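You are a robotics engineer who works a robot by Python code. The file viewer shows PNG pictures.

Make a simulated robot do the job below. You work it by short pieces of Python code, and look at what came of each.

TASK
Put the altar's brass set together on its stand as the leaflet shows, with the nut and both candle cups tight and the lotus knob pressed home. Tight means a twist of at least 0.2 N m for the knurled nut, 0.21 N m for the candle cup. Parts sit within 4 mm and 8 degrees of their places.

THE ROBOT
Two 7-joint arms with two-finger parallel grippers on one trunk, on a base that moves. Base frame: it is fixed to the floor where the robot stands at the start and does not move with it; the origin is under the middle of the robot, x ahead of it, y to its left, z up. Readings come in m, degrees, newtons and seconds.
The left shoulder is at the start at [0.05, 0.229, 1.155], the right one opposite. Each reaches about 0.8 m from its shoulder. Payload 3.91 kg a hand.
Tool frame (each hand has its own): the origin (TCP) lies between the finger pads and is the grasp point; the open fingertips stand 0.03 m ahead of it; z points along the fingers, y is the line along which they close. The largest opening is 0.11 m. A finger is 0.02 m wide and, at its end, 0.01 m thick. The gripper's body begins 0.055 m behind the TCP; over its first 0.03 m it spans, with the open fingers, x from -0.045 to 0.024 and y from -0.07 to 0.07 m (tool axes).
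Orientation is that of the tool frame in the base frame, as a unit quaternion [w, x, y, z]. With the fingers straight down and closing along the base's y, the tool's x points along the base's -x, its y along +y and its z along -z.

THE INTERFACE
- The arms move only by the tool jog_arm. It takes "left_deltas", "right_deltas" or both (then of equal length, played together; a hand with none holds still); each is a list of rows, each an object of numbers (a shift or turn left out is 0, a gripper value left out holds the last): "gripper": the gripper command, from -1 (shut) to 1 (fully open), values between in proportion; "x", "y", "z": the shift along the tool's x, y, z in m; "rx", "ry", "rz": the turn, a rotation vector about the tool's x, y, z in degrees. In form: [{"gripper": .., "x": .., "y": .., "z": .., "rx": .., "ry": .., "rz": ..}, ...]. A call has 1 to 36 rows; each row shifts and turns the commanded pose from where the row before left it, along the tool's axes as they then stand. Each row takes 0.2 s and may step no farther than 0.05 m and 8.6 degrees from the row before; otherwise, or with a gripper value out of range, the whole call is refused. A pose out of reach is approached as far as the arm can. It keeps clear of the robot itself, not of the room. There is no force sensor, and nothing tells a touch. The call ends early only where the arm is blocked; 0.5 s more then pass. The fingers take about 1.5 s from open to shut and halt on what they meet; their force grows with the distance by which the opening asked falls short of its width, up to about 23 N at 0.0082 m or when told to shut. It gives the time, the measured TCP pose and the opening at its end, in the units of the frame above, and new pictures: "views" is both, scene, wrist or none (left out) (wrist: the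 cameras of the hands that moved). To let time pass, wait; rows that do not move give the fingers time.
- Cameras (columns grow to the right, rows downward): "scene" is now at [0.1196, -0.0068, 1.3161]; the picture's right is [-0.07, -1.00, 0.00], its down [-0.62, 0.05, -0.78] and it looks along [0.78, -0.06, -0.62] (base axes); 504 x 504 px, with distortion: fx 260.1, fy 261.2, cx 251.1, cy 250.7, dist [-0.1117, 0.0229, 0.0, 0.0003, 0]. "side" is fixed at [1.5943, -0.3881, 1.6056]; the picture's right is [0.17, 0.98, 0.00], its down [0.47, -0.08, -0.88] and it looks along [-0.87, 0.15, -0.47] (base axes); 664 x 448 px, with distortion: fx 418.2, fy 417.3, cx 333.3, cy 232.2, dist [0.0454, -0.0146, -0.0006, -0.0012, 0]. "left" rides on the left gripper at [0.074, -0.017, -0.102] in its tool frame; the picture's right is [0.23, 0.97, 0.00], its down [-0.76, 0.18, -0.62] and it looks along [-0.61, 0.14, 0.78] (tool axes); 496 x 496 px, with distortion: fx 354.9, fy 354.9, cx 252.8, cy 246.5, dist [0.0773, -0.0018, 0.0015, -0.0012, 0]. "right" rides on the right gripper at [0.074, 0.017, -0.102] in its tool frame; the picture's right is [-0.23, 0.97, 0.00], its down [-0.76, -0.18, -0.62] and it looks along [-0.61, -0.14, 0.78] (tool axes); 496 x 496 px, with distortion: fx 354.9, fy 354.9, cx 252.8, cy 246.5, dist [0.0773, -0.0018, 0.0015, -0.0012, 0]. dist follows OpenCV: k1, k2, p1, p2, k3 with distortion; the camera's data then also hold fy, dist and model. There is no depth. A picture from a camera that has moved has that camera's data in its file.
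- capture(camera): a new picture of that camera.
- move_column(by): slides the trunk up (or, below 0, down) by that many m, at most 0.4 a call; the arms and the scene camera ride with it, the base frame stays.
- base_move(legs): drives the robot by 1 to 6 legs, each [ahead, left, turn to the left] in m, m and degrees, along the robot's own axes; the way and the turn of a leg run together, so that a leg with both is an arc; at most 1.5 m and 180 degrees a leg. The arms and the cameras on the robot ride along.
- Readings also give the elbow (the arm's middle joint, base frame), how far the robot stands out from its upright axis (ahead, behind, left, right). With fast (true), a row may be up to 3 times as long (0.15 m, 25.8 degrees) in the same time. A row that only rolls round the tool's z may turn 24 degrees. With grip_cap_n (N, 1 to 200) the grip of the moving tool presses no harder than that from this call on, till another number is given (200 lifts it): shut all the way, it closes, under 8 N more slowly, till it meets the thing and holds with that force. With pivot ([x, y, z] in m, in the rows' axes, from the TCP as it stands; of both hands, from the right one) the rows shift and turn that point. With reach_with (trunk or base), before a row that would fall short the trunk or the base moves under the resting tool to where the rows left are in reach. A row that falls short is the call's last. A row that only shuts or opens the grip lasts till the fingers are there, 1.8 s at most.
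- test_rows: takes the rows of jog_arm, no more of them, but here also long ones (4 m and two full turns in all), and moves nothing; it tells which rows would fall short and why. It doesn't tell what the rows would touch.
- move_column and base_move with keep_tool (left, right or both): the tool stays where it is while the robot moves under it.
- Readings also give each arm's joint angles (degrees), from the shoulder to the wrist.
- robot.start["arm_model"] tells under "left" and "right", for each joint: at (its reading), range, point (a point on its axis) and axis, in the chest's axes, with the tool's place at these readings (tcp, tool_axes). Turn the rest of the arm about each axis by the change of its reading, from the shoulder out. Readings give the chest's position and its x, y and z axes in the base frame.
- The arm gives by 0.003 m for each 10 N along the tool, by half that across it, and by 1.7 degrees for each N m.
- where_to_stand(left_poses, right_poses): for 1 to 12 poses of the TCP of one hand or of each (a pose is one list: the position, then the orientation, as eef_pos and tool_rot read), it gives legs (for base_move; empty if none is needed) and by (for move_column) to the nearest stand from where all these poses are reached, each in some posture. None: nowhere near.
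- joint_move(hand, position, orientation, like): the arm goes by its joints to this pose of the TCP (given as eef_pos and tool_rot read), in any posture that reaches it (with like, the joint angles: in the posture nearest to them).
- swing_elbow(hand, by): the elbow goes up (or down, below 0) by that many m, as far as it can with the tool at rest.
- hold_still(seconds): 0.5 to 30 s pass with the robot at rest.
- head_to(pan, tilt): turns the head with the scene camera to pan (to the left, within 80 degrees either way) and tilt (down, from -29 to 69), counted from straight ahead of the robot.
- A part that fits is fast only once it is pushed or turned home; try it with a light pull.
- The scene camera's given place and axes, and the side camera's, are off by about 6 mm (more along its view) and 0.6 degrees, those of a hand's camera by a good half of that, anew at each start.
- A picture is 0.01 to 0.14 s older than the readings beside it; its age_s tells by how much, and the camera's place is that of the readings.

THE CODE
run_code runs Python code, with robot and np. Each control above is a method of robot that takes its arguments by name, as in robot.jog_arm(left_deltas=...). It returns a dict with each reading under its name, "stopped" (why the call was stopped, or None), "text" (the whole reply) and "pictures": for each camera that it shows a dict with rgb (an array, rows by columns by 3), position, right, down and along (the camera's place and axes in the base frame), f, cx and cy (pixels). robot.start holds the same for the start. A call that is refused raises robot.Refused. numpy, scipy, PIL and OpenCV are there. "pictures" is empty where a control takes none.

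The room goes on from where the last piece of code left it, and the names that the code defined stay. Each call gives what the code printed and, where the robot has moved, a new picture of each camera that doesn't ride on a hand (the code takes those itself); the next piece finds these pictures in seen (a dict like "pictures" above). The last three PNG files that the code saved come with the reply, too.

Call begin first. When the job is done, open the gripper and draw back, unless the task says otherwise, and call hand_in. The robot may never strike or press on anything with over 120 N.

Request:
begin()

```text
The code runs in /workdir/runs/start0.
t: 0.0
left_eef_pos: [0.3376, 0.1039, 1.1612]
left_tool_rot: [0.0, -0.001, 1.0, -0.001]
left_opening: 0.1098
left_joint angles: [117.7, 35.2, -82.4, 113.2, 120.7, -101.6, 82.8]
left_elbow: [0.2809, 0.3914, 1.2823]
right_eef_pos: [0.4672, -0.2149, 1.0781]
right_tool_rot: [0.0, 0.001, 1.0, 0.0]
right_opening: 0.1101
right_joint angles: [90.9, 44.2, -70.8, 97.4, -86.6, 109.6, -126.1]
right_elbow: [0.2883, -0.4301, 1.1644]
trunk travel left (down, up): [-0.375, 0.128]
robot x, y, heading: [0.0025, -0.0013, -0.2]
stands out: [0.515, 0.295, 0.452, 0.502]
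chest position: [0.0005, 0.0003, 1.1555]
chest axes: [[1.0, 0.0, 0.0], [0.0, 1.0, 0.0], [0.0, 0.0, 1.0]]
head pan, tilt: [-4.3, 38.6]
at 0 s; pictures: scene, side
```

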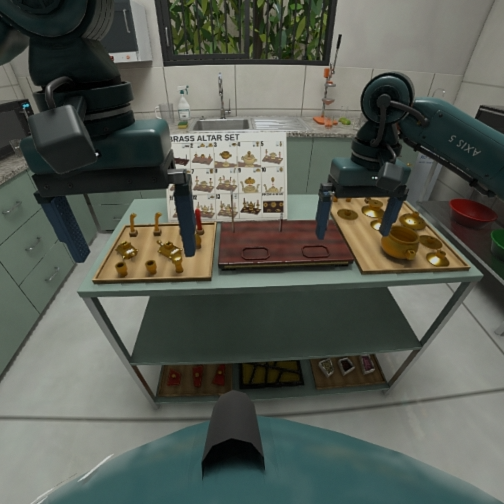

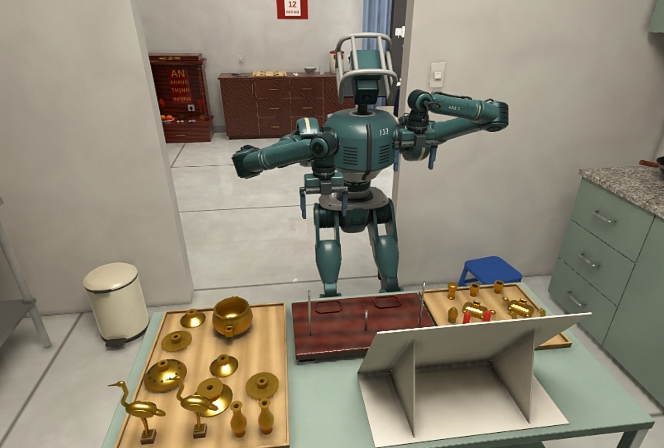

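```python
import numpy as np, cv2, json
from PIL import Image
print(robot.start.keys())
for k,v in robot.start.items():
    if k not in('pictures','text'): print(k, v)
for c,p in robot.start['pictures'].items():
    print(c,{k:v for k,v in p.items() if k!='rgb'}, p['rgb'].shape)
def save(img,name,scale=1,crop=None):
    a=img['rgb'] if isinstance(img,dict) else img
    if crop: a=a[crop[1]:crop[3],crop[0]:crop[2]]
    if scale!=1: a=cv2.resize(a,None,fx=scale,fy=scale,interpolation=cv2.INTER_CUBIC)
    Image.fromarray(a).save(name)
P=robot.start['pictures']
save(P['scene'],'a.png',7,(155,120,300,230))
save(P['scene'],'b.png',3,(70,180,490,300))
save(P['side'],'c.png',2.5,(90,260,640,448))
```

```text
dict_keys(['stopped', 'text', 't', 'left_eef_pos', 'left_tool_rot', 'left_opening', 'left_joint angles', 'left_elbow', 'right_eef_pos', 'right_tool_rot', 'right_opening', 'right_joint angles', 'right_elbow', 'trunk travel left (down, up)', 'robot x, y, heading', 'stands out', 'chest position', 'chest axes', 'head pan, tilt', 'pictures', 'arm_model'])
stopped None
t 0.0
left_eef_pos [0.3376, 0.1039, 1.1612]
left_tool_rot [0.0, -0.001, 1.0, -0.001]
left_opening 0.1098
left_joint angles [117.7, 35.2, -82.4, 113.2, 120.7, -101.6, 82.8]
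left_elbow [0.2809, 0.3914, 1.2823]
right_eef_pos [0.4672, -0.2149, 1.0781]
right_tool_rot [0.0, 0.001, 1.0, 0.0]
right_opening 0.1101
right_joint angles [90.9, 44.2, -70.8, 97.4, -86.6, 109.6, -126.1]
right_elbow [0.2883, -0.4301, 1.1644]
trunk travel left (down, up) [-0.375, 0.128]
robot x, y, heading [0.0025, -0.0013, -0.2]
stands out [0.515, 0.295, 0.452, 0.502]
chest position [0.0005, 0.0003, 1.1555]
chest axes [[1.0, 0.0, 0.0], [0.0, 1.0, 0.0], [0.0, 0.0, 1.0]]
head pan, tilt [-4.3, 38.6]
arm_model {'left': {'at': [117.75, 35.2, -82.43, 113.25, 120.73, -101.58, 82.77], 'range': [[-66.0, 170.0], [-23.0, 147.0], [-147.0, 147.0], [2.0, 144.0], [-164.0, 164.0], [-115.0, 115.0], [-172.0, 172.0]], 'point': [[0.05, 0.1646, 0.0], [0.05, 0.229, 0.0], [0.1173, 0.2826, 0.0354], [0.2831, 0.3915, 0.1256], [0.3117, 0.3024, 0.1549], [0.3367, 0.1042, 0.196], [0.3367, 0.1041, 0.141]], 'axis': [[0.0, -1.0, 0.0], [-0.4656, 0.0, 0.885], [-0.7231, -0.5765, -0.3804], [0.5287, -0.1076, -0.8419], [-0.1229, 0.9718, -0.2014], [-0.9921, -0.1255, 0.0], [-0.0001, 0.0006, 1.0]], 'slides': [False, False, False, False, False, False, False], 'tcp': [0.3367, 0.1041, 0.006], 'tool_axes': [[-1.0, 0.0005, -0.0001], [0.0005, 1.0, -0.0006], [0.0001, -0.0006, -1.0]]}, 'right': {'at': [90.94, 44.19, -70.77, 97.4, -86.62, 109.6, -126.05], 'range': [[-66.0, 170.0], [-23.0, 147.0], [-147.0, 147.0], [2.0, 144.0], [-164.0, 164.0], [-115.0, 115.0], [-172.0, 172.0]], 'point': [[0.05, -0.1646, 0.0], [0.05, -0.229, 0.0], [0.1167, -0.2938, 0.0011], [0.2853, -0.4315, 0.0104], [0.3545, -0.3705, 0.0438], [0.4677, -0.2152, 0.1123], [0.4677, -0.2152, 0.0573]], 'axis': [[0.0, -1.0, 0.0], [0.0164, 0.0, -0.9999], [0.717, -0.697, 0.0117], [-0.245, -0.2362, 0.9403], [0.5548, 0.7612, 0.3357], [-0.8081, 0.589, 0.0], [0.0002, 0.0002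, -1.0]], 'slides': [False, False, False, False, False, False, False], 'tcp': [0.4677, -0.2152, -0.0777], 'tool_axes': [[-1.0, 0.0006, -0.0002], [0.0006, 1.0, 0.0002], [0.0002, 0.0002, -1.0]]}}
scene {'position': array([ 0.1196, -0.0068,  1.3161]), 'right': array([-0.075 , -0.9972,  0.    ]), 'down': array([-0.6219,  0.0468, -0.7817]), 'along': array([ 0.7795, -0.0586, -0.6236]), 'f': 260.1, 'cx': 251.1, 'cy': 250.7, 'fy': 261.2, 'dist': array([-0.1117,  0.0229,  0.    ,  0.0003,  0.    ]), 'model': 'radial', 'age_s': 0.053} (504, 504, 3)
right {'position': array([ 0.3943, -0.1994,  1.1781]), 'right': array([0.2273, 0.9738, 0.0018]), 'down': array([ 0.7619, -0.179 ,  0.6225]), 'along': array([ 0.6065, -0.1402, -0.7826]), 'f': 354.9, 'cx': 252.8, 'cy': 246.5, 'fy': 354.9, 'dist': array([ 0.0773, -0.0018,  0.0015, -0.0012,  0.    ]), 'model': 'radial', 'age_s': 0.025} (496, 496, 3)
left {'position': array([0.2612, 0.0859, 1.2632]), 'right': array([-2.264e-01,  9.740e-01, -2.000e-04]), 'down': array([0.7621, 0.1772, 0.6227]), 'along': array([ 0.6065,  0.1408, -0.7825]), 'f': 354.9, 'cx': 252.8, 'cy': 246.5, 'fy': 354.9, 'dist': array([ 0.0773, -0.0018,  0.0015, -0.0012,  0.    ]), 'model': 'radial', 'age_s': 0.053} (496, 496, 3)
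side {'position': array([ 1.5943, -0.3881,  1.6056]), 'right': array([0.1743, 0.9847, 0.    ]), 'down': array([ 0.4671, -0.0827, -0.8803]), 'along': array([-0.8668,  0.1535, -0.4744]), 'f': 418.2, 'cx': 333.3, 'cy': 232.2, 'fy': 417.3, 'dist': array([ 0.0454, -0.0146, -0.0006, -0.0012,  0.    ]), 'model': 'radial', 'age_s': 0.061} (448, 664, 3)
at 0 s; pictures: a.png, b.png, c.png
```

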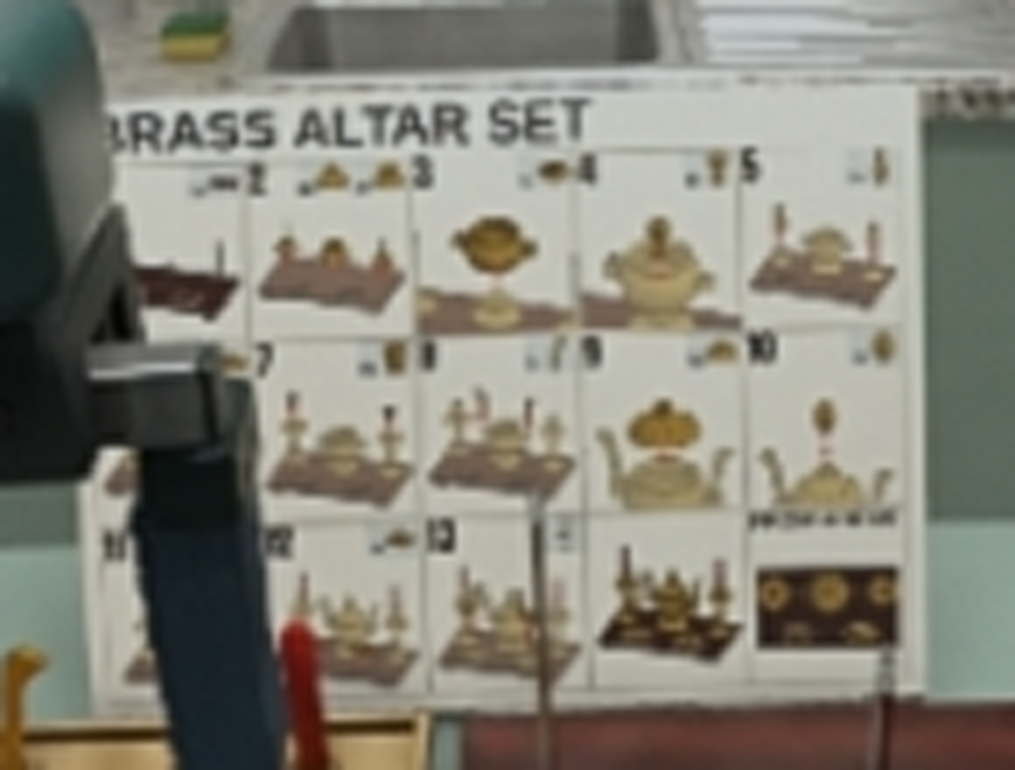

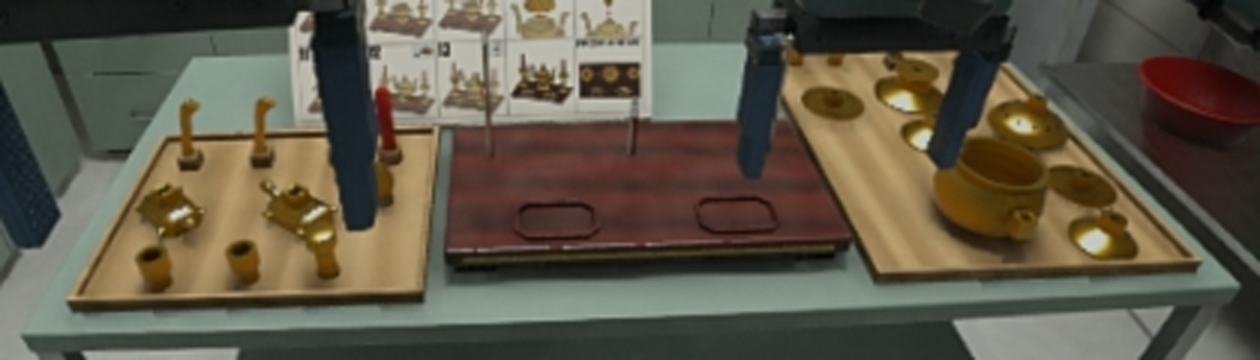

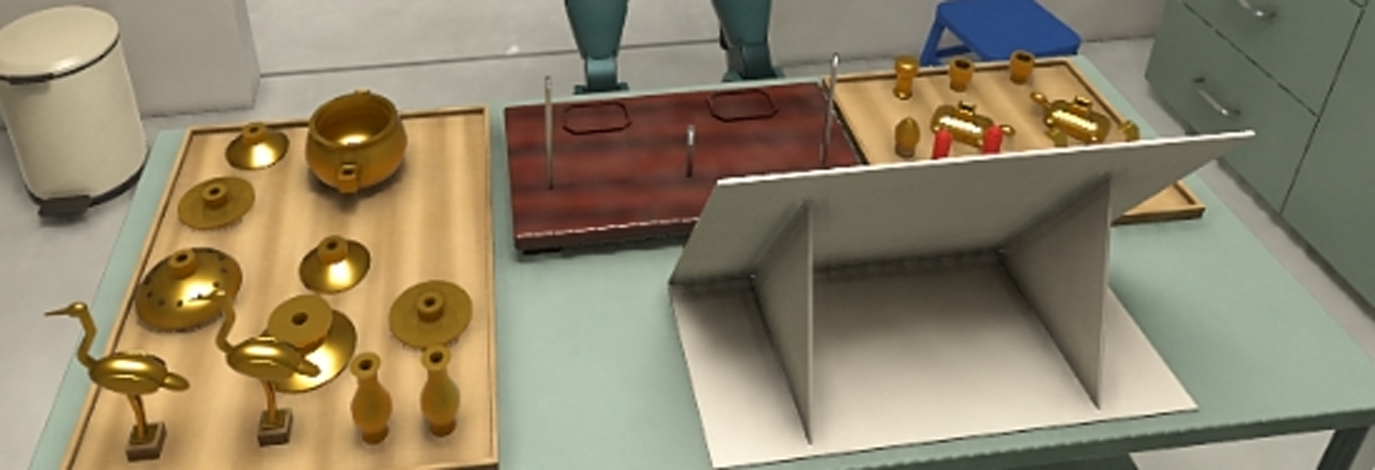

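```python
from scipy.spatial.transform import Rotation as Rot
import time
def K(p): return np.array([[p['f'],0,p['cx']],[0,p.get('fy',p['f']),p['cy']],[0,0,1.]])
def Rc(p):
    R=np.array([p['right'],p['down'],p['along']]).T
    u,s,vt=np.linalg.svd(R); return u@vt
def ray(p,u,v):
    n=cv2.undistortPointsIter(np.array([[[u,v]]],float),K(p),np.array(p['dist'],float),None,None,(3,100,1e-9))[0,0]
    d=Rc(p)@np.array([n[0],n[1],1.]); return np.array(p['position'],float),d/np.linalg.norm(d)
def proj(p,X):
    X=np.atleast_2d(np.array(X,float)); Xc=(X-p['position'])@Rc(p)
    return cv2.projectPoints(Xc,np.zeros(3),np.zeros(3),K(p),np.array(p['dist'],float))[0][:,0].squeeze()
def onz(p,u,v,z):
    o,d=ray(p,u,v); return o+d*(z-o[2])/d[2]
def tri(*obs):
    A=np.zeros((3,3));b=np.zeros(3);rs=[]
    for p,u,v in obs:
        o,d=ray(p,u,v);M=np.eye(3)-np.outer(d,d);A+=M;b+=M@o;rs.append((o,M))
    X=np.linalg.solve(A,b)
    return X,[round(float(np.linalg.norm(M@(X-o))),4) for o,M in rs]
np.set_printoptions(precision=4,suppress=True,linewidth=160)
S,D=P['scene'],P['side']
def b2(u,v): return (70+u/3,180+v/3)
def c2(u,v): return (90+u/2.5,260+v/2.5)
for n,a,b in [('stand front right',(849,242),(505,106)),('stand front left',(446,249),(822,82)),('centre rod base',(632,154),(690,177)),('left rod base',(490,156),(825,165)),('left rod top',(486,33),(835,55)),('ltray front left',(68,300),(1080,57)),('rtray fr',(1200,262),(190,128)),('rtray fl',(875,275),(490,107)),('leaflet tr',(155*3-210+918*3/7,120*3-540+90*3/7),(720,182))]:
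    print(n,tri((S,*b2(*a)),(D,*c2(*b))))
save(P['left'],'a.png',1.5);save(P['right'],'b.png',1.5)
```

```text
stand front right (array([ 0.6291, -0.3319,  0.8571]), [0.0056, 0.0056])
stand front left (array([0.6456, 0.039 , 0.8579]), [0.0016, 0.0016])
centre rod base (array([ 0.7804, -0.153 ,  0.8579]), [0.004, 0.004])
left rod base (array([ 0.7857, -0.0063,  0.8582]), [0.0047, 0.0047])
left rod top (array([ 0.7812, -0.0082,  0.9977]), [0.0048, 0.0048])
ltray front left (array([0.6255, 0.3842, 0.8372]), [0.0011, 0.0011])
rtray fr (array([ 0.5874, -0.6855,  0.8431]), [0.0035, 0.0035])
rtray fl (array([ 0.603 , -0.3497,  0.8386]), [0.0039, 0.0039])
leaflet tr (array([ 1.039 , -0.2021,  1.0873]), [0.0056, 0.0056])
at 0 s; pictures: a.png, b.png
```

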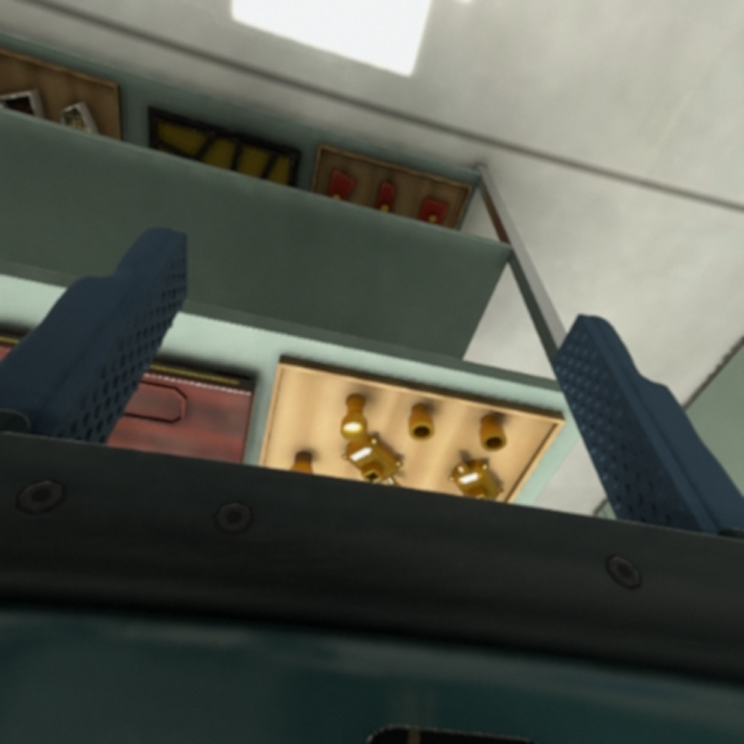

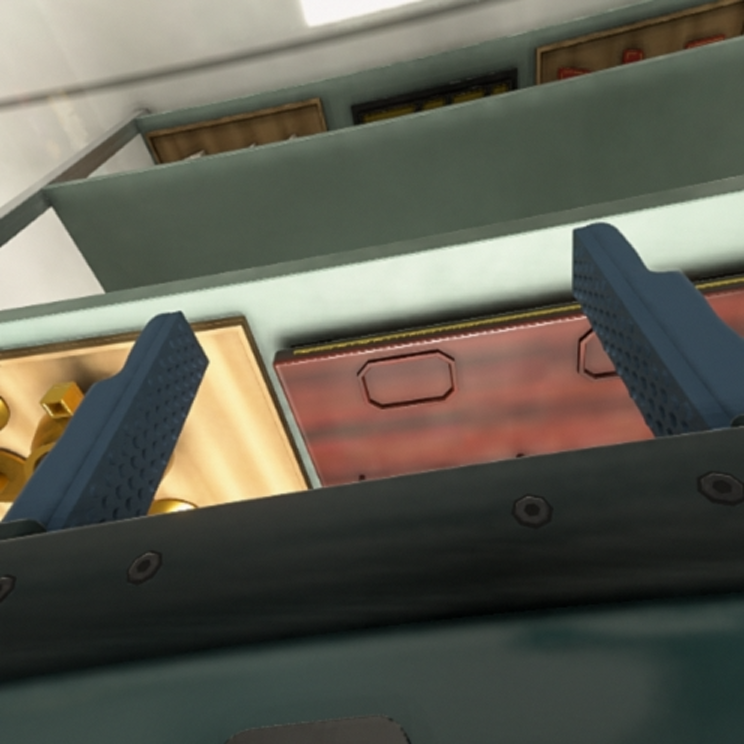

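```python
st=dict(robot.start)
def upd(r):
    for k,v in r.items():
        if k!='pictures': st[k]=v
    if r.get('stopped'): print('STOPPED:',r['stopped'])
    return r
def q2R(q): return Rot.from_quat([q[1],q[2],q[3],q[0]]).as_matrix()
def R2q(R):
    x,y,z,w=Rot.from_matrix(R).as_quat(); return [float(w),float(x),float(y),float(z)]
def pose(h): return np.array(st[h+'_eef_pos'],float),q2R(st[h+'_tool_rot'])
def Rz(a): return Rot.from_euler('z',a,degrees=True).as_matrix()
def Ry(a): return Rot.from_euler('y',a,degrees=True).as_matrix()
def Rx(a): return Rot.from_euler('x',a,degrees=True).as_matrix()
R0=np.diag([-1.,1,-1])
def ori(yaw=0,tilt=0,roll=0):
    # fingers down, tilted by 'tilt' so that they point ahead, then yawed; roll about own z
    return Rz(yaw)@Ry(-tilt)@R0@Rz(roll)
def mkrows(p0,Ra,p1,Rb,step=0.04,astep=8.0,n=None):
    rv=Rot.from_matrix(Ra.T@Rb).as_rotvec(); ang=np.degrees(np.linalg.norm(rv)); d=np.array(p1)-p0
    if n is None: n=int(max(1,np.ceil(np.linalg.norm(d)/step-1e-6),np.ceil(ang/astep-1e-6)))
    rows=[];R=Ra.copy();dr=Rot.from_rotvec(rv/n).as_matrix()
    for i in range(n):
        s=R.T@d/n; r=np.degrees(rv/n)
        rows.append(dict(x=float(s[0]),y=float(s[1]),z=float(s[2]),rx=float(r[0]),ry=float(r[1]),rz=float(r[2])));R=R@dr
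    return rows
def show(h):
    p,R=pose(h);print(h,'p',p,'z',R[:,2],'y',R[:,1],'open',st[h+'_opening'],'J',st[h+'_joint angles'],'t',st['t'])
def cap(c):
    r=robot.capture(camera=c); upd(r); return r['pictures'][c]
print(tri((S,78,293),(D,*c2(1085,55))))
print(onz(S,78,293,.82),onz(S,484,275,.82),onz(S,157,408,0),onz(S,386,400,0))
for n,b in [('crane1',(146,438)),('crane2',(274,424)),('stem',(374,438)),('stem',(440,430)),('foot',(305,350)),('lid',(188,295)),('bowl',(355,175))]:
    print(n,onz(D,*c2(*b),.832))
r=robot.capture(camera='left');print(r.keys(), r['text'])
```

```text
(array([0.5954, 0.4175, 0.818 ]), [0.0025, 0.0025])
[0.5952 0.419  0.82  ] [ 0.573  -0.7339  0.82  ] [0.6029 0.4075 0.    ] [ 0.5469 -0.7033  0.    ]
crane1 [ 0.9734 -0.6591  0.832 ]
crane2 [ 0.9797 -0.5589  0.832 ]
stem [ 1.0079 -0.4778  0.832 ]
stem [ 1.0104 -0.4248  0.832 ]
foot [ 0.9089 -0.5399  0.832 ]
lid [ 0.8245 -0.6523  0.832 ]
bowl [ 0.6839 -0.5053  0.832 ]
dict_keys(['stopped', 'text', 'taken', 'pictures']) taken
at 0 s; pictures: none, as the robot has not moved
```

```python
def cap(c):
    return robot.capture(camera=c)['pictures'][c]
def jog(h,rows,**kw):
    r=None
    for i in range(0,len(rows),36):
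        r=upd(robot.jog_arm(**{h+'_deltas':rows[i:i+36]},**kw))
        if r.get('stopped'): break
    return r
def test(h,p,R=None):
    p0,Ra=pose(h)
    if R is None:R=Ra
    rows=mkrows(p0,Ra,p,R)
    if len(rows)>36: rows=mkrows(p0,Ra,p,R,n=36)
    r=robot.test_rows(**{h+'_deltas':rows}); return r
print(test('left',[0.2,0.35,1.12],ori(0)))
print(test('right',[0.2,-0.35,1.12],ori(0)))
```

```text
{'stopped': None, 'text': 'left hand would fall short: row 7, 8 (row 7: joint 6 at its end (1 is at the shoulder); short by 0.006 m and 0.0 degrees; another posture of the arm reaches the last pose; with reach_with the robot looks for a place from which the rows are in reach)', 'left hand would fall short': 'row 7, 8 (row 7: joint 6 at its end (1 is at the shoulder); short by 0.006 m and 0.0 degrees; another posture of the arm reaches the last pose; with reach_with the robot looks for a place from which the rows are in reach)', 'pictures': {}}
{'stopped': None, 'text': 'every row is in reach', 'every row is in reach': '', 'pictures': {}}
at 0 s; pictures: scene, side
```

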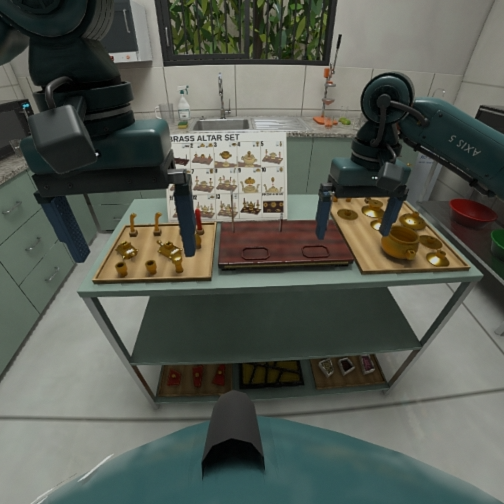

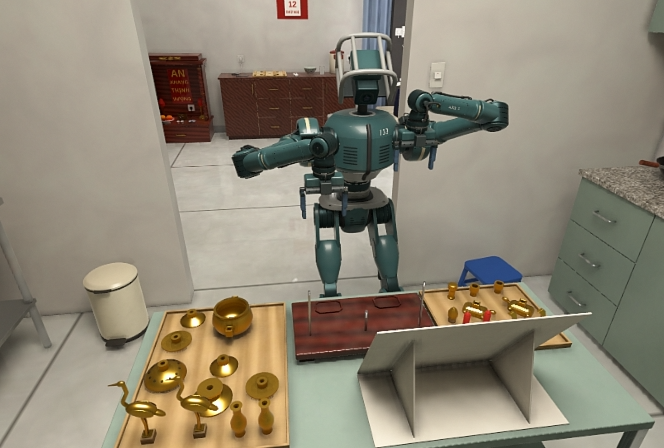

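```python
def move(h,p=None,R=None,step=0.04,astep=8.0,n=None,quiet=False,**kw):
    p0,Ra=pose(h)
    if p is None:p=p0
    if R is None:R=Ra
    r=jog(h,mkrows(p0,Ra,p,R,step,astep,n),**kw)
    p1,Rb=pose(h)
    e=p1-np.array(p); ea=np.degrees(Rot.from_matrix(Rb@R.T).as_rotvec())
    if not quiet or np.linalg.norm(e)>0.003 or np.linalg.norm(ea)>1.5: print(h,'at',p1,'err mm',np.round(e*1000,1),'deg',np.round(ea,1),'open',st[h+'_opening'],'J',st[h+'_joint angles'])
    return r
print(test('left',[0.22,0.38,1.05],ori(0,15))['text'])
r=move('right',[0.22,-0.38,1.05],ori(0,15))
print(r['text'])
```

```text
left hand would fall short: row 6, 7, 8, 9 (row 6: joint 4 at its end (1 is at the shoulder); short by 0.021 m and 1.0 degrees; the last pose is in reach with the trunk moved by -0.05 m; with reach_with the robot looks for a place from which the rows are in reach)
right at [ 0.2586 -0.3575  1.0532] err mm [38.6 22.5  3.2] deg [0.2 2.4 0.1] open 0.1101 J [94.6, 105.5, -70.6, 143.9, -79.2, 94.9, -140.8]
t: 1.9
left_eef_pos: [0.3368, 0.104, 1.1614]
left_tool_rot: [0.0, -0.001, 1.0, -0.001]
left_opening: 0.1098
left_joint angles: [117.7, 35.2, -82.4, 113.3, 120.7, -101.6, 82.8]
left_elbow: [0.2809, 0.3914, 1.2823]
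right_eef_pos: [0.2586, -0.3575, 1.0532]
right_tool_rot: [0.11, -0.001, 0.994, 0.002]
right_opening: 0.1101
right_joint angles: [94.6, 105.5, -70.6, 143.9, -79.2, 94.9, -140.8]
right_elbow: [-0.0149, -0.5312, 1.1555]
right hand out of reach, approached as far as the arm can: row 7 (row 7: joint 4 at its end (1 is at the shoulder); short by 0.008 m and 1.0 degrees)
right joints allow a turn about the tool's z of: [310.0, -30.0]
trunk travel left (down, up): [-0.375, 0.128]
robot x, y, heading: [0.0025, -0.0013, -0.2]
stands out: [0.382, 0.295, 0.452, 0.598]
chest position: [0.001, 0.0004, 1.1557]
chest axes: [[1.0, 0.0001, -0.0005], [-0.0001, 1.0, -0.0001], [0.0005, 0.0001, 1.0]]
head pan, tilt: [-4.3, 38.6]
at 2 s; pictures: scene, side
```

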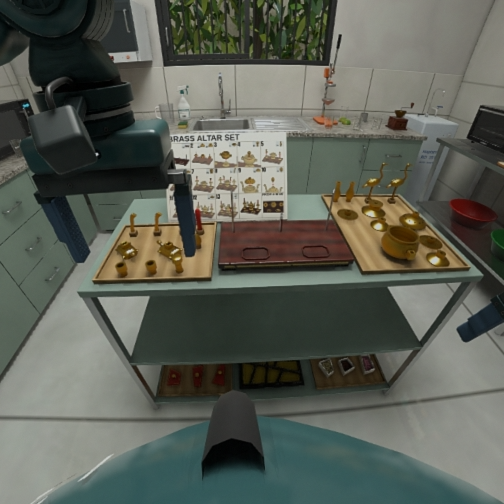

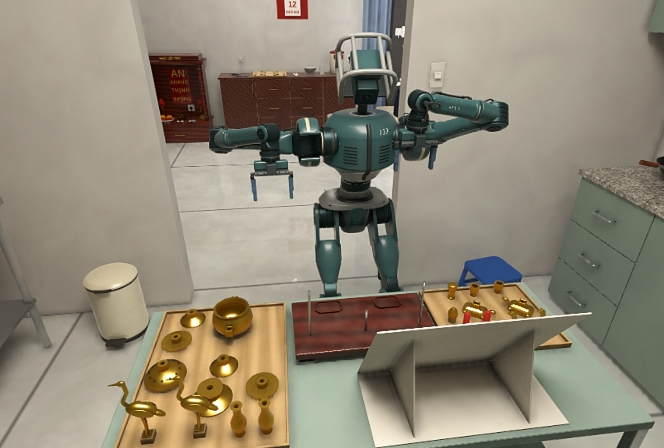

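```python
AM=robot.start['arm_model']
def fk_chest(h,q):
    m=AM[h];R=np.eye(3);t=np.zeros(3);pts=[];axs=[]
    for i in range(7):
        a=np.array(m['axis'][i]);a=a/np.linalg.norm(a);p=np.array(m['point'][i])
        pts.append(R@p+t);axs.append(R@a)
        Ri=Rot.from_rotvec(a*np.radians(q[i]-m['at'][i])).as_matrix()
        t=R@(p-Ri@p)+t;R=R@Ri
    return R@np.array(m['tcp'])+t,R@np.array(m['tool_axes']).T,np.array(pts),np.array(axs)
def chest(): return np.array(st['chest position']),np.array(st['chest axes']).T
def fk(h,q,ch=None):
    c,Rch=ch if ch is not None else chest();p,R,pts,axs=fk_chest(h,q);return Rch@p+c,Rch@R,pts@Rch.T+c,axs@Rch.T
def ik(h,p,R,q0=None,ch=None,it=80,margin=3):
    q=np.array(st[h+'_joint angles'] if q0 is None else q0,float);rg=np.array(AM[h]['range'])
    for k in range(it):
        pp,RR,pts,axs=fk(h,q,ch)
        e=np.r_[np.array(p)-pp,0.3*Rot.from_matrix(R@RR.T).as_rotvec()]
        if np.linalg.norm(e)<1e-4:break
        J=np.vstack([np.cross(axs,pp-pts).T,0.3*axs.T])
        free=np.ones(7)
        for _ in range(3):
            Jf=J*free;dq=np.degrees(Jf.T@np.linalg.solve(Jf@Jf.T+1e-4*np.eye(6),e))
            bad=((q<=rg[:,0]+margin+1e-6)&(dq<0))|((q>=rg[:,1]-margin-1e-6)&(dq>0))
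            if not bad.any():break
            free[bad]=0
        dq*=min(1,15/max(1e-9,np.abs(dq).max()))
        q=np.clip(q+dq,rg[:,0]+margin,rg[:,1]-margin)
    return q,float(np.linalg.norm(e))
print(fk('right',st['right_joint angles'])[:2],pose('right'))
print(test('left',[0.3,0.38,1.08],ori(0,15))['text'])
r=move('left',[0.3,0.38,1.08],ori(0,15))
print(st['stands out'])
```

```text
(array([ 0.259 , -0.3581,  1.0546]), array([[-0.9755, -0.0018,  0.2199],
       [-0.0011,  1.    ,  0.0031],
       [-0.2199,  0.0028, -0.9755]])) (array([ 0.2586, -0.3575,  1.0532]), array([[-0.9758, -0.0024,  0.2186],
       [-0.0015,  1.    ,  0.0042],
       [-0.2187,  0.0038, -0.9758]]))
every row is in reach
left at [0.2986 0.3809 1.0796] err mm [-1.4  0.9 -0.4] deg [-0.1  0.1 -0. ] open 0.1098 J [108.1, 99.1, -79.7, 134.0, 99.1, -99.9, 35.6]
[0.327, 0.295, 0.601, 0.599]
at 4 s; pictures: scene, side
```

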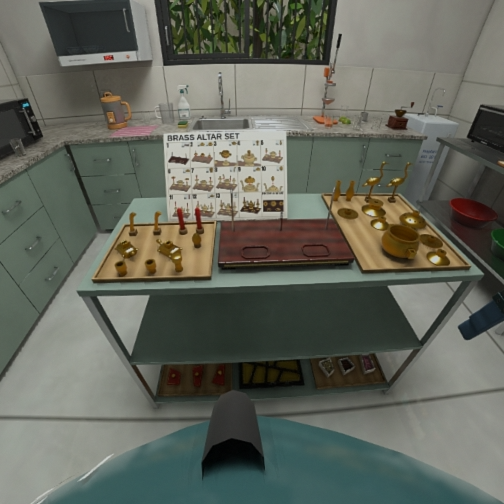

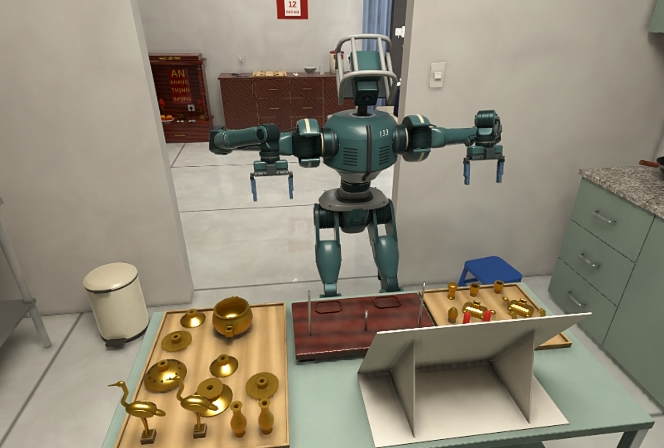

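```python
r=upd(robot.base_move(legs=[[0.21,0,0]]));print(r['text'])
r=upd(robot.head_to(pan=0,tilt=32));S1=r['pictures']['scene']
save(S1,'a.png',5,(130,130,370,320))
```

```text
t: 6.1
left_eef_pos: [0.5147, 0.3825, 1.0787]
left_tool_rot: [0.13, 0.0, 0.992, -0.001]
left_opening: 0.1098
left_joint angles: [108.0, 99.1, -79.7, 134.0, 99.0, -99.9, 35.7]
left_elbow: [0.2384, 0.5372, 1.1459]
right_eef_pos: [0.4739, -0.3596, 1.0533]
right_tool_rot: [0.109, 0.001, 0.994, 0.002]
right_opening: 0.1101
right_joint angles: [94.8, 105.0, -70.1, 143.4, -78.6, 95.7, -140.7]
right_elbow: [0.2035, -0.534, 1.1539]
trunk travel left (down, up): [-0.372, 0.131]
robot x, y, heading: [0.2148, 0.0017, 0.2]
stands out: [0.327, 0.295, 0.601, 0.599]
chest position: [0.2146, 0.0006, 1.1514]
chest axes: [[1.0, -0.0009, -0.0003], [0.0009, 1.0, 0.0], [0.0003, 0.0, 1.0]]
head pan, tilt: [-4.3, 38.6]
at 7 s; pictures: scene, side, a.png
```

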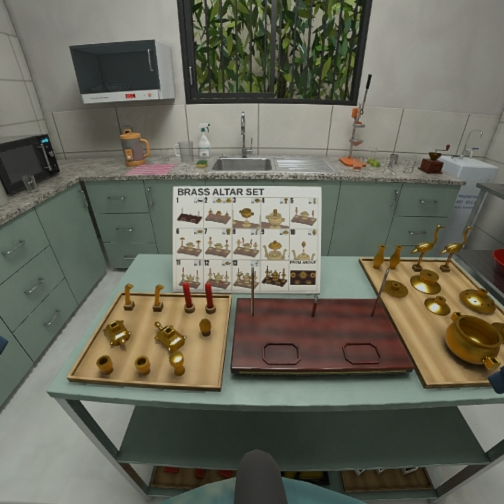

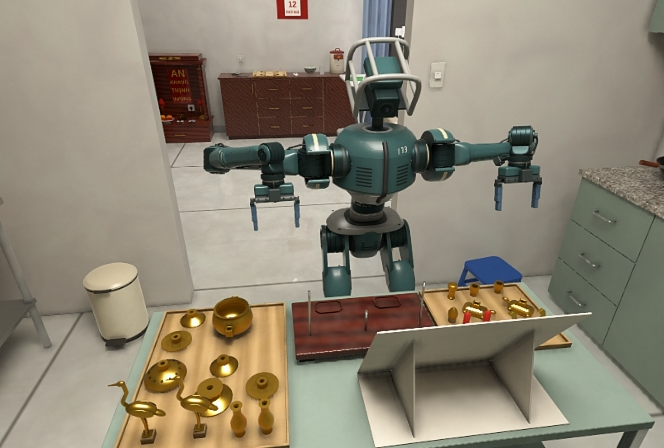

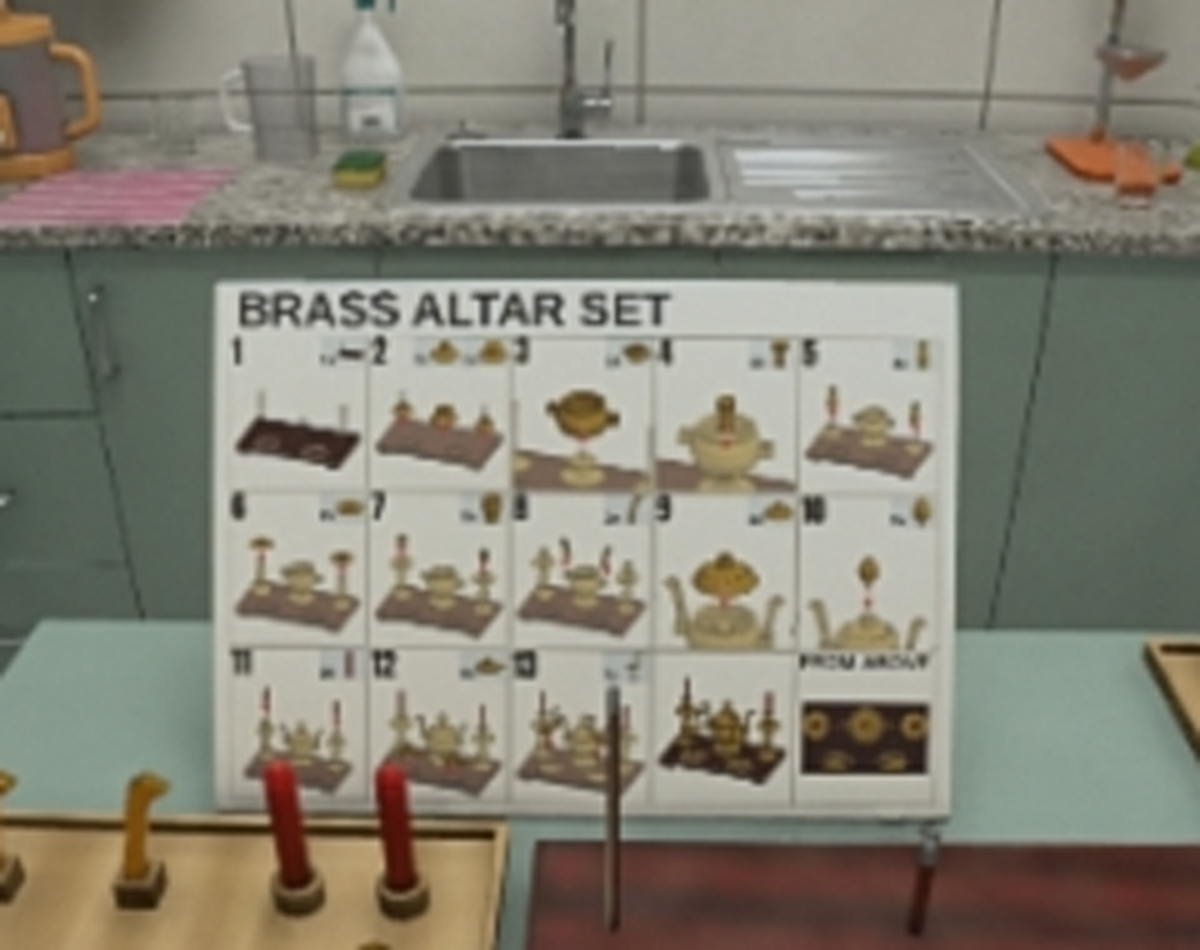

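```python
def s5(u,v): return (130+u/5,130+v/5)
TL=tri((S1,*s5(217,282)),(D,*c2(1253,132)));TR=tri((S1,*s5(958,285)),(D,*c2(720,182)));BR=tri((S1,*s5(948,816)),(D,*c2(670,285)))
print(TL,TR,BR)
print(tri((S1,*s5(278,762)),(D,*c2(996,126))))
print(test('left',[0.86,0.12,1.08],ori(-8,40))['text'])
r=move('left',[0.86,0.12,1.08],ori(-8,40))
L1=cap('left');save(np.ascontiguousarray(L1['rgb'][::-1,::-1]),'a.png',2)
```

```text
(array([1.0488, 0.2144, 1.0882]), [0.0058, 0.0058]) (array([ 1.0438, -0.2046,  1.0912]), [0.0047, 0.0047]) (array([ 0.8954, -0.2004,  0.8315]), [0.0039, 0.0039])
(array([0.828 , 0.1534, 0.9237]), [0.005, 0.005])
every row is in reach
left at [0.861  0.1211 1.0755] err mm [ 1.   1.1 -4.5] deg [-0.   0.3  0.1] open 0.1098 J [96.8, 29.2, -87.7, 81.6, 66.2, -68.6, 48.7]
at 10 s; pictures: scene, side, a.png
```

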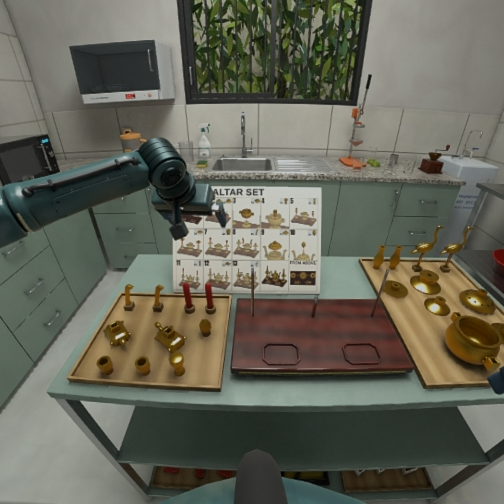

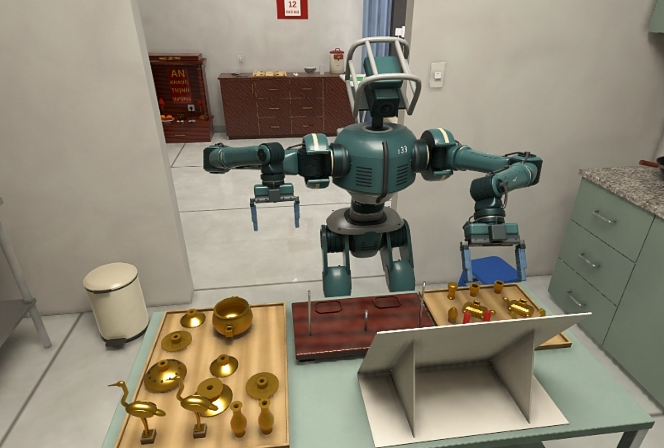

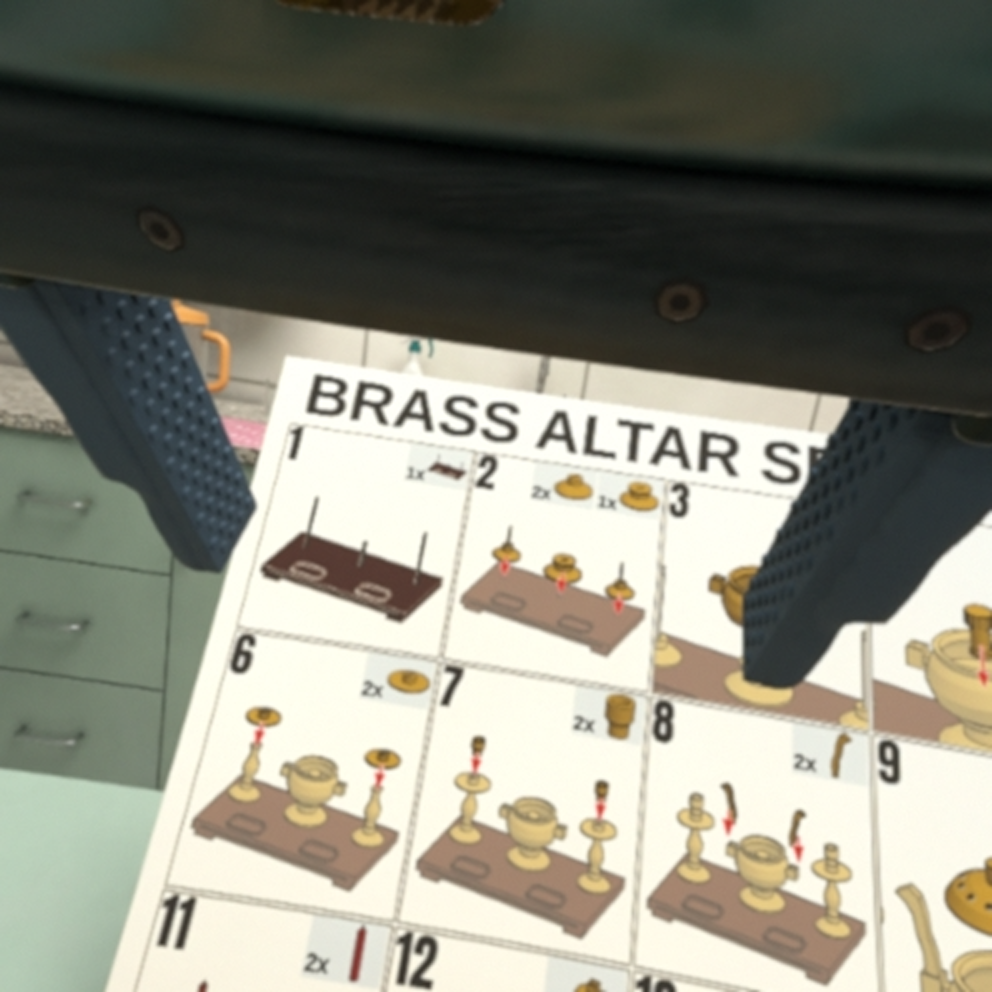

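```python
def rect(p,O,U,V,w,h,res):
    uu,vv=np.meshgrid(np.arange(int(w/res))*res,np.arange(int(h/res))*res)
    X=O+uu[...,None]*U+vv[...,None]*V
    m=proj(p,X.reshape(-1,3)).reshape(uu.shape+(2,)).astype(np.float32)
    return cv2.remap(p['rgb'],m[...,0],m[...,1],cv2.INTER_CUBIC)
def flip(p): return np.ascontiguousarray(p['rgb'][::-1,::-1])
LO=TL[0];LU=TR[0]-TL[0];LU/=np.linalg.norm(LU);LV=BR[0]-TR[0];LV-=LU*(LV@LU);LV/=np.linalg.norm(LV)
move('left',[0.88,-0.05,1.07],ori(-10,36));L2=cap('left')
save(rect(L2,LO+0.14*LU,LU,LV,0.29,0.24,0.00025),'a.png')
move('left',[0.86,-0.05,1.045],ori(-10,18));L3=cap('left')
save(rect(L3,LO+0.14*LU+0.1*LV,LU,LV,0.29,0.21,0.00025),'b.png')
move('left',[0.87,0.12,1.045],ori(-10,18));L4=cap('left')
save(rect(L4,LO+0.1*LV,LU,LV,0.29,0.21,0.00025),'c.png')
```

```text
left at [ 0.8776 -0.0528  1.0703] err mm [-2.4 -2.8  0.3] deg [-0.1 -0.2  0.1] open 0.1098 J [96.4, -2.8, -86.4, 49.9, 67.4, -70.5, 46.1]
left at [ 0.8599 -0.0501  1.0474] err mm [-0.1 -0.1  2.4] deg [ 0.5  0.2 -0.2] open 0.1098 J [96.2, -15.2, -81.5, 23.1, 77.5, -82.7, 28.1]
left at [0.87   0.1198 1.0453] err mm [ 0.  -0.2  0.3] deg [-0.  -0.  -0.1] open 0.1098 J [93.8, 16.4, -81.6, 54.3, 79.2, -83.8, 27.6]
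at 14 s; pictures: scene, side, a.png, b.png, c.png
```

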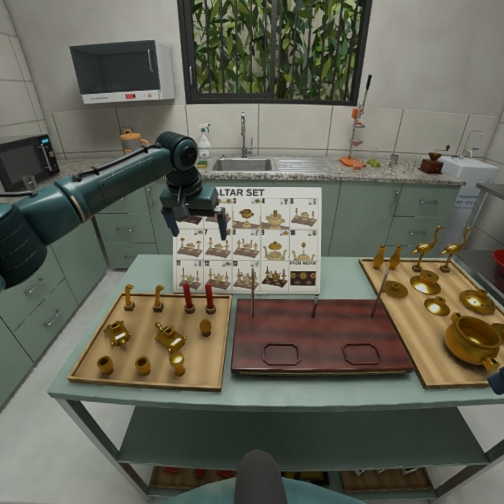

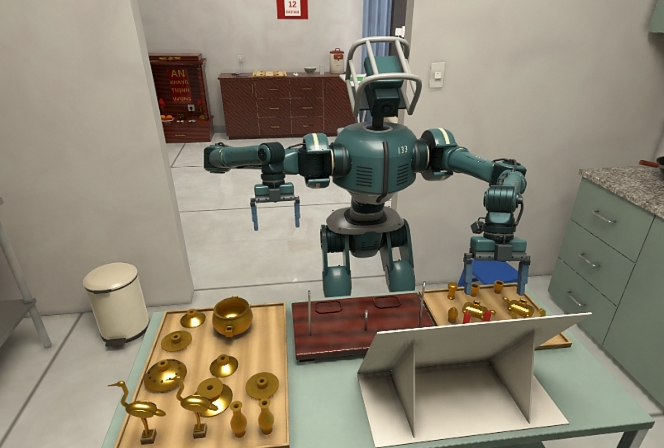

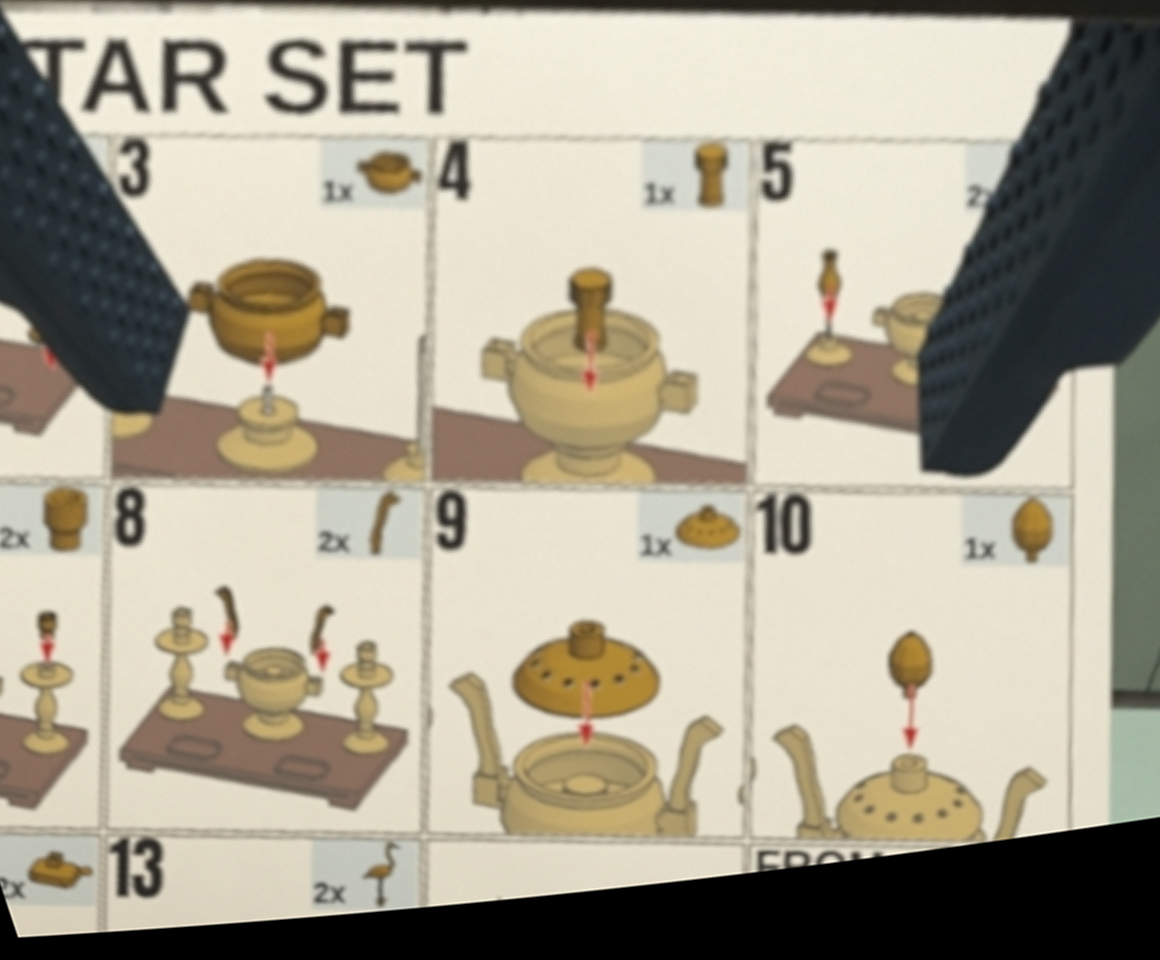

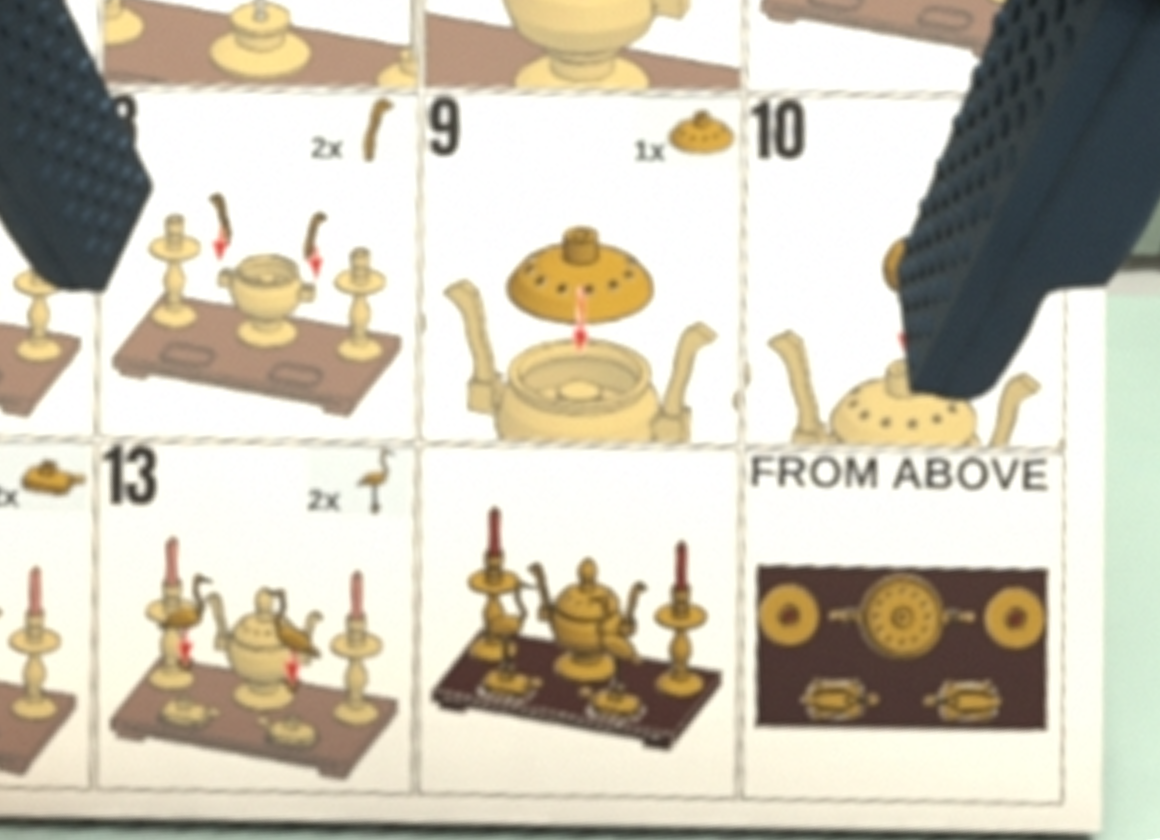

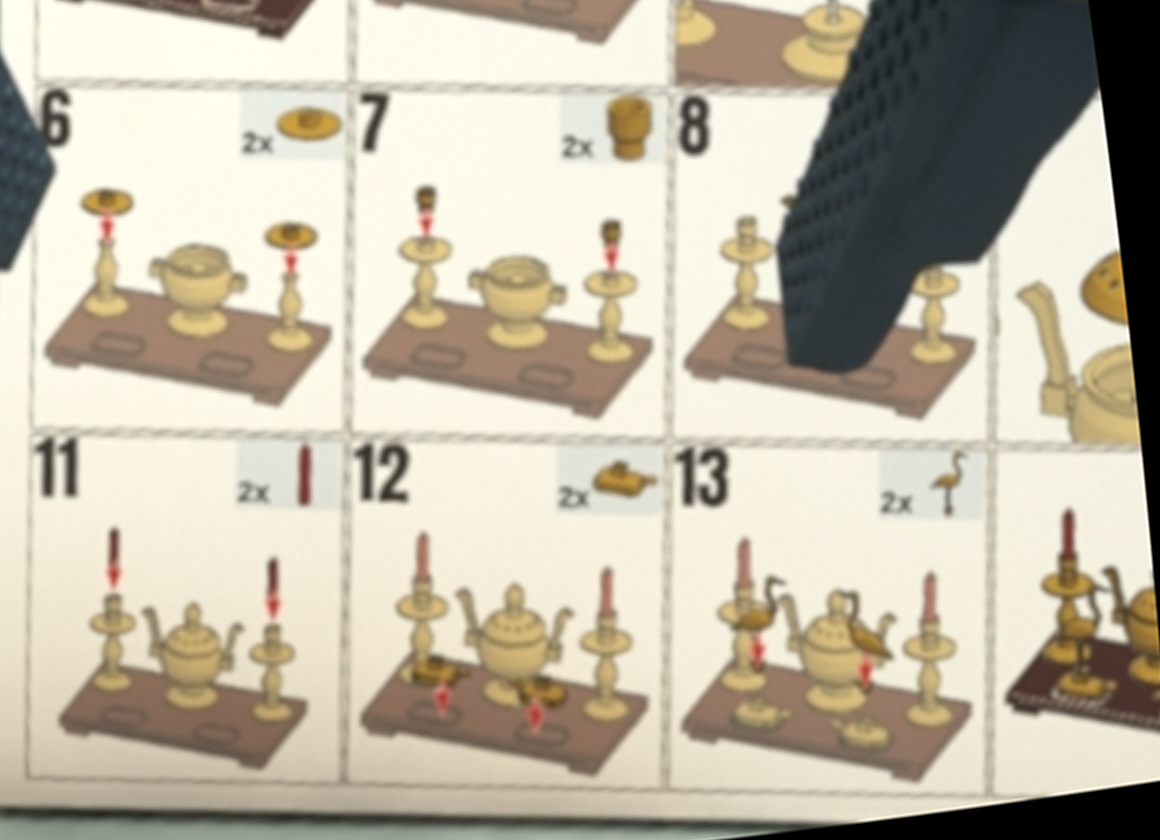

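```python
CAM={'left':np.array([0.074,-0.017,-0.102]),'right':np.array([0.074,0.017,-0.102])}
def lookpose(h,T,dist,R):
    c=CAM[h]; aim=np.array([0,0,0.055])-c; aim/=np.linalg.norm(aim)
    return np.array(T)-R@(c+aim*dist)
VIEWS={'left':[],'right':[]}
def snap(h):
    p=cap(h);p['tcp']=pose(h);p['h']=h;p['open']=st[h+'_opening'];VIEWS[h].append(p);return p
def safe(h,p,R,**kw):
    t=test(h,p,R)['text']
    if 'every row' not in t: print('NOT OK',np.array(p),t[:260]);return False
    move(h,p,R,quiet=True,**kw);return True
T=[0.75,0.23,0.84]
for yaw,tilt,d in [(0,0,0.33),(-50,0,0.33),(-100,0,0.33),(45,0,0.33),(90,0,0.33),(0,25,0.36)]:
    R=ori(yaw,tilt);p=lookpose('left',T,d,R);print(yaw,tilt,p)
    if safe('left',p,R): snap('left')
def mosaic(ims,cols,name=None):
    ims=list(ims)
    while len(ims)%cols: ims.append(np.zeros_like(ims[0]))
    m=np.vstack([np.hstack(ims[i:i+cols]) for i in range(0,len(ims),cols)])
    if name: Image.fromarray(m).save(name)
    return m
_=mosaic([cv2.resize(p['rgb'][:340],None,fx=1.5,fy=1.5,interpolation=cv2.INTER_CUBIC) for p in VIEWS['left']],2,'a.png')
```

```text
0 0 [0.684  0.2148 1.0351]
-50 0 [0.6959 0.2708 1.0351]
left at [0.6966 0.2732 1.0371] err mm [0.7 2.4 2. ] deg [-0.1  0.2 -0.1] open 0.1098 J [91.5, 52.1, -79.0, 95.6, 92.2, -102.2, -6.2]
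-100 0 [0.7465 0.2977 1.0351]
45 0 [0.714  0.1726 1.0351]
90 0 [0.7652 0.164  1.0351]
0 25 [0.5848 0.2119 1.008 ]
at 29 s; pictures: scene, side, a.png
```

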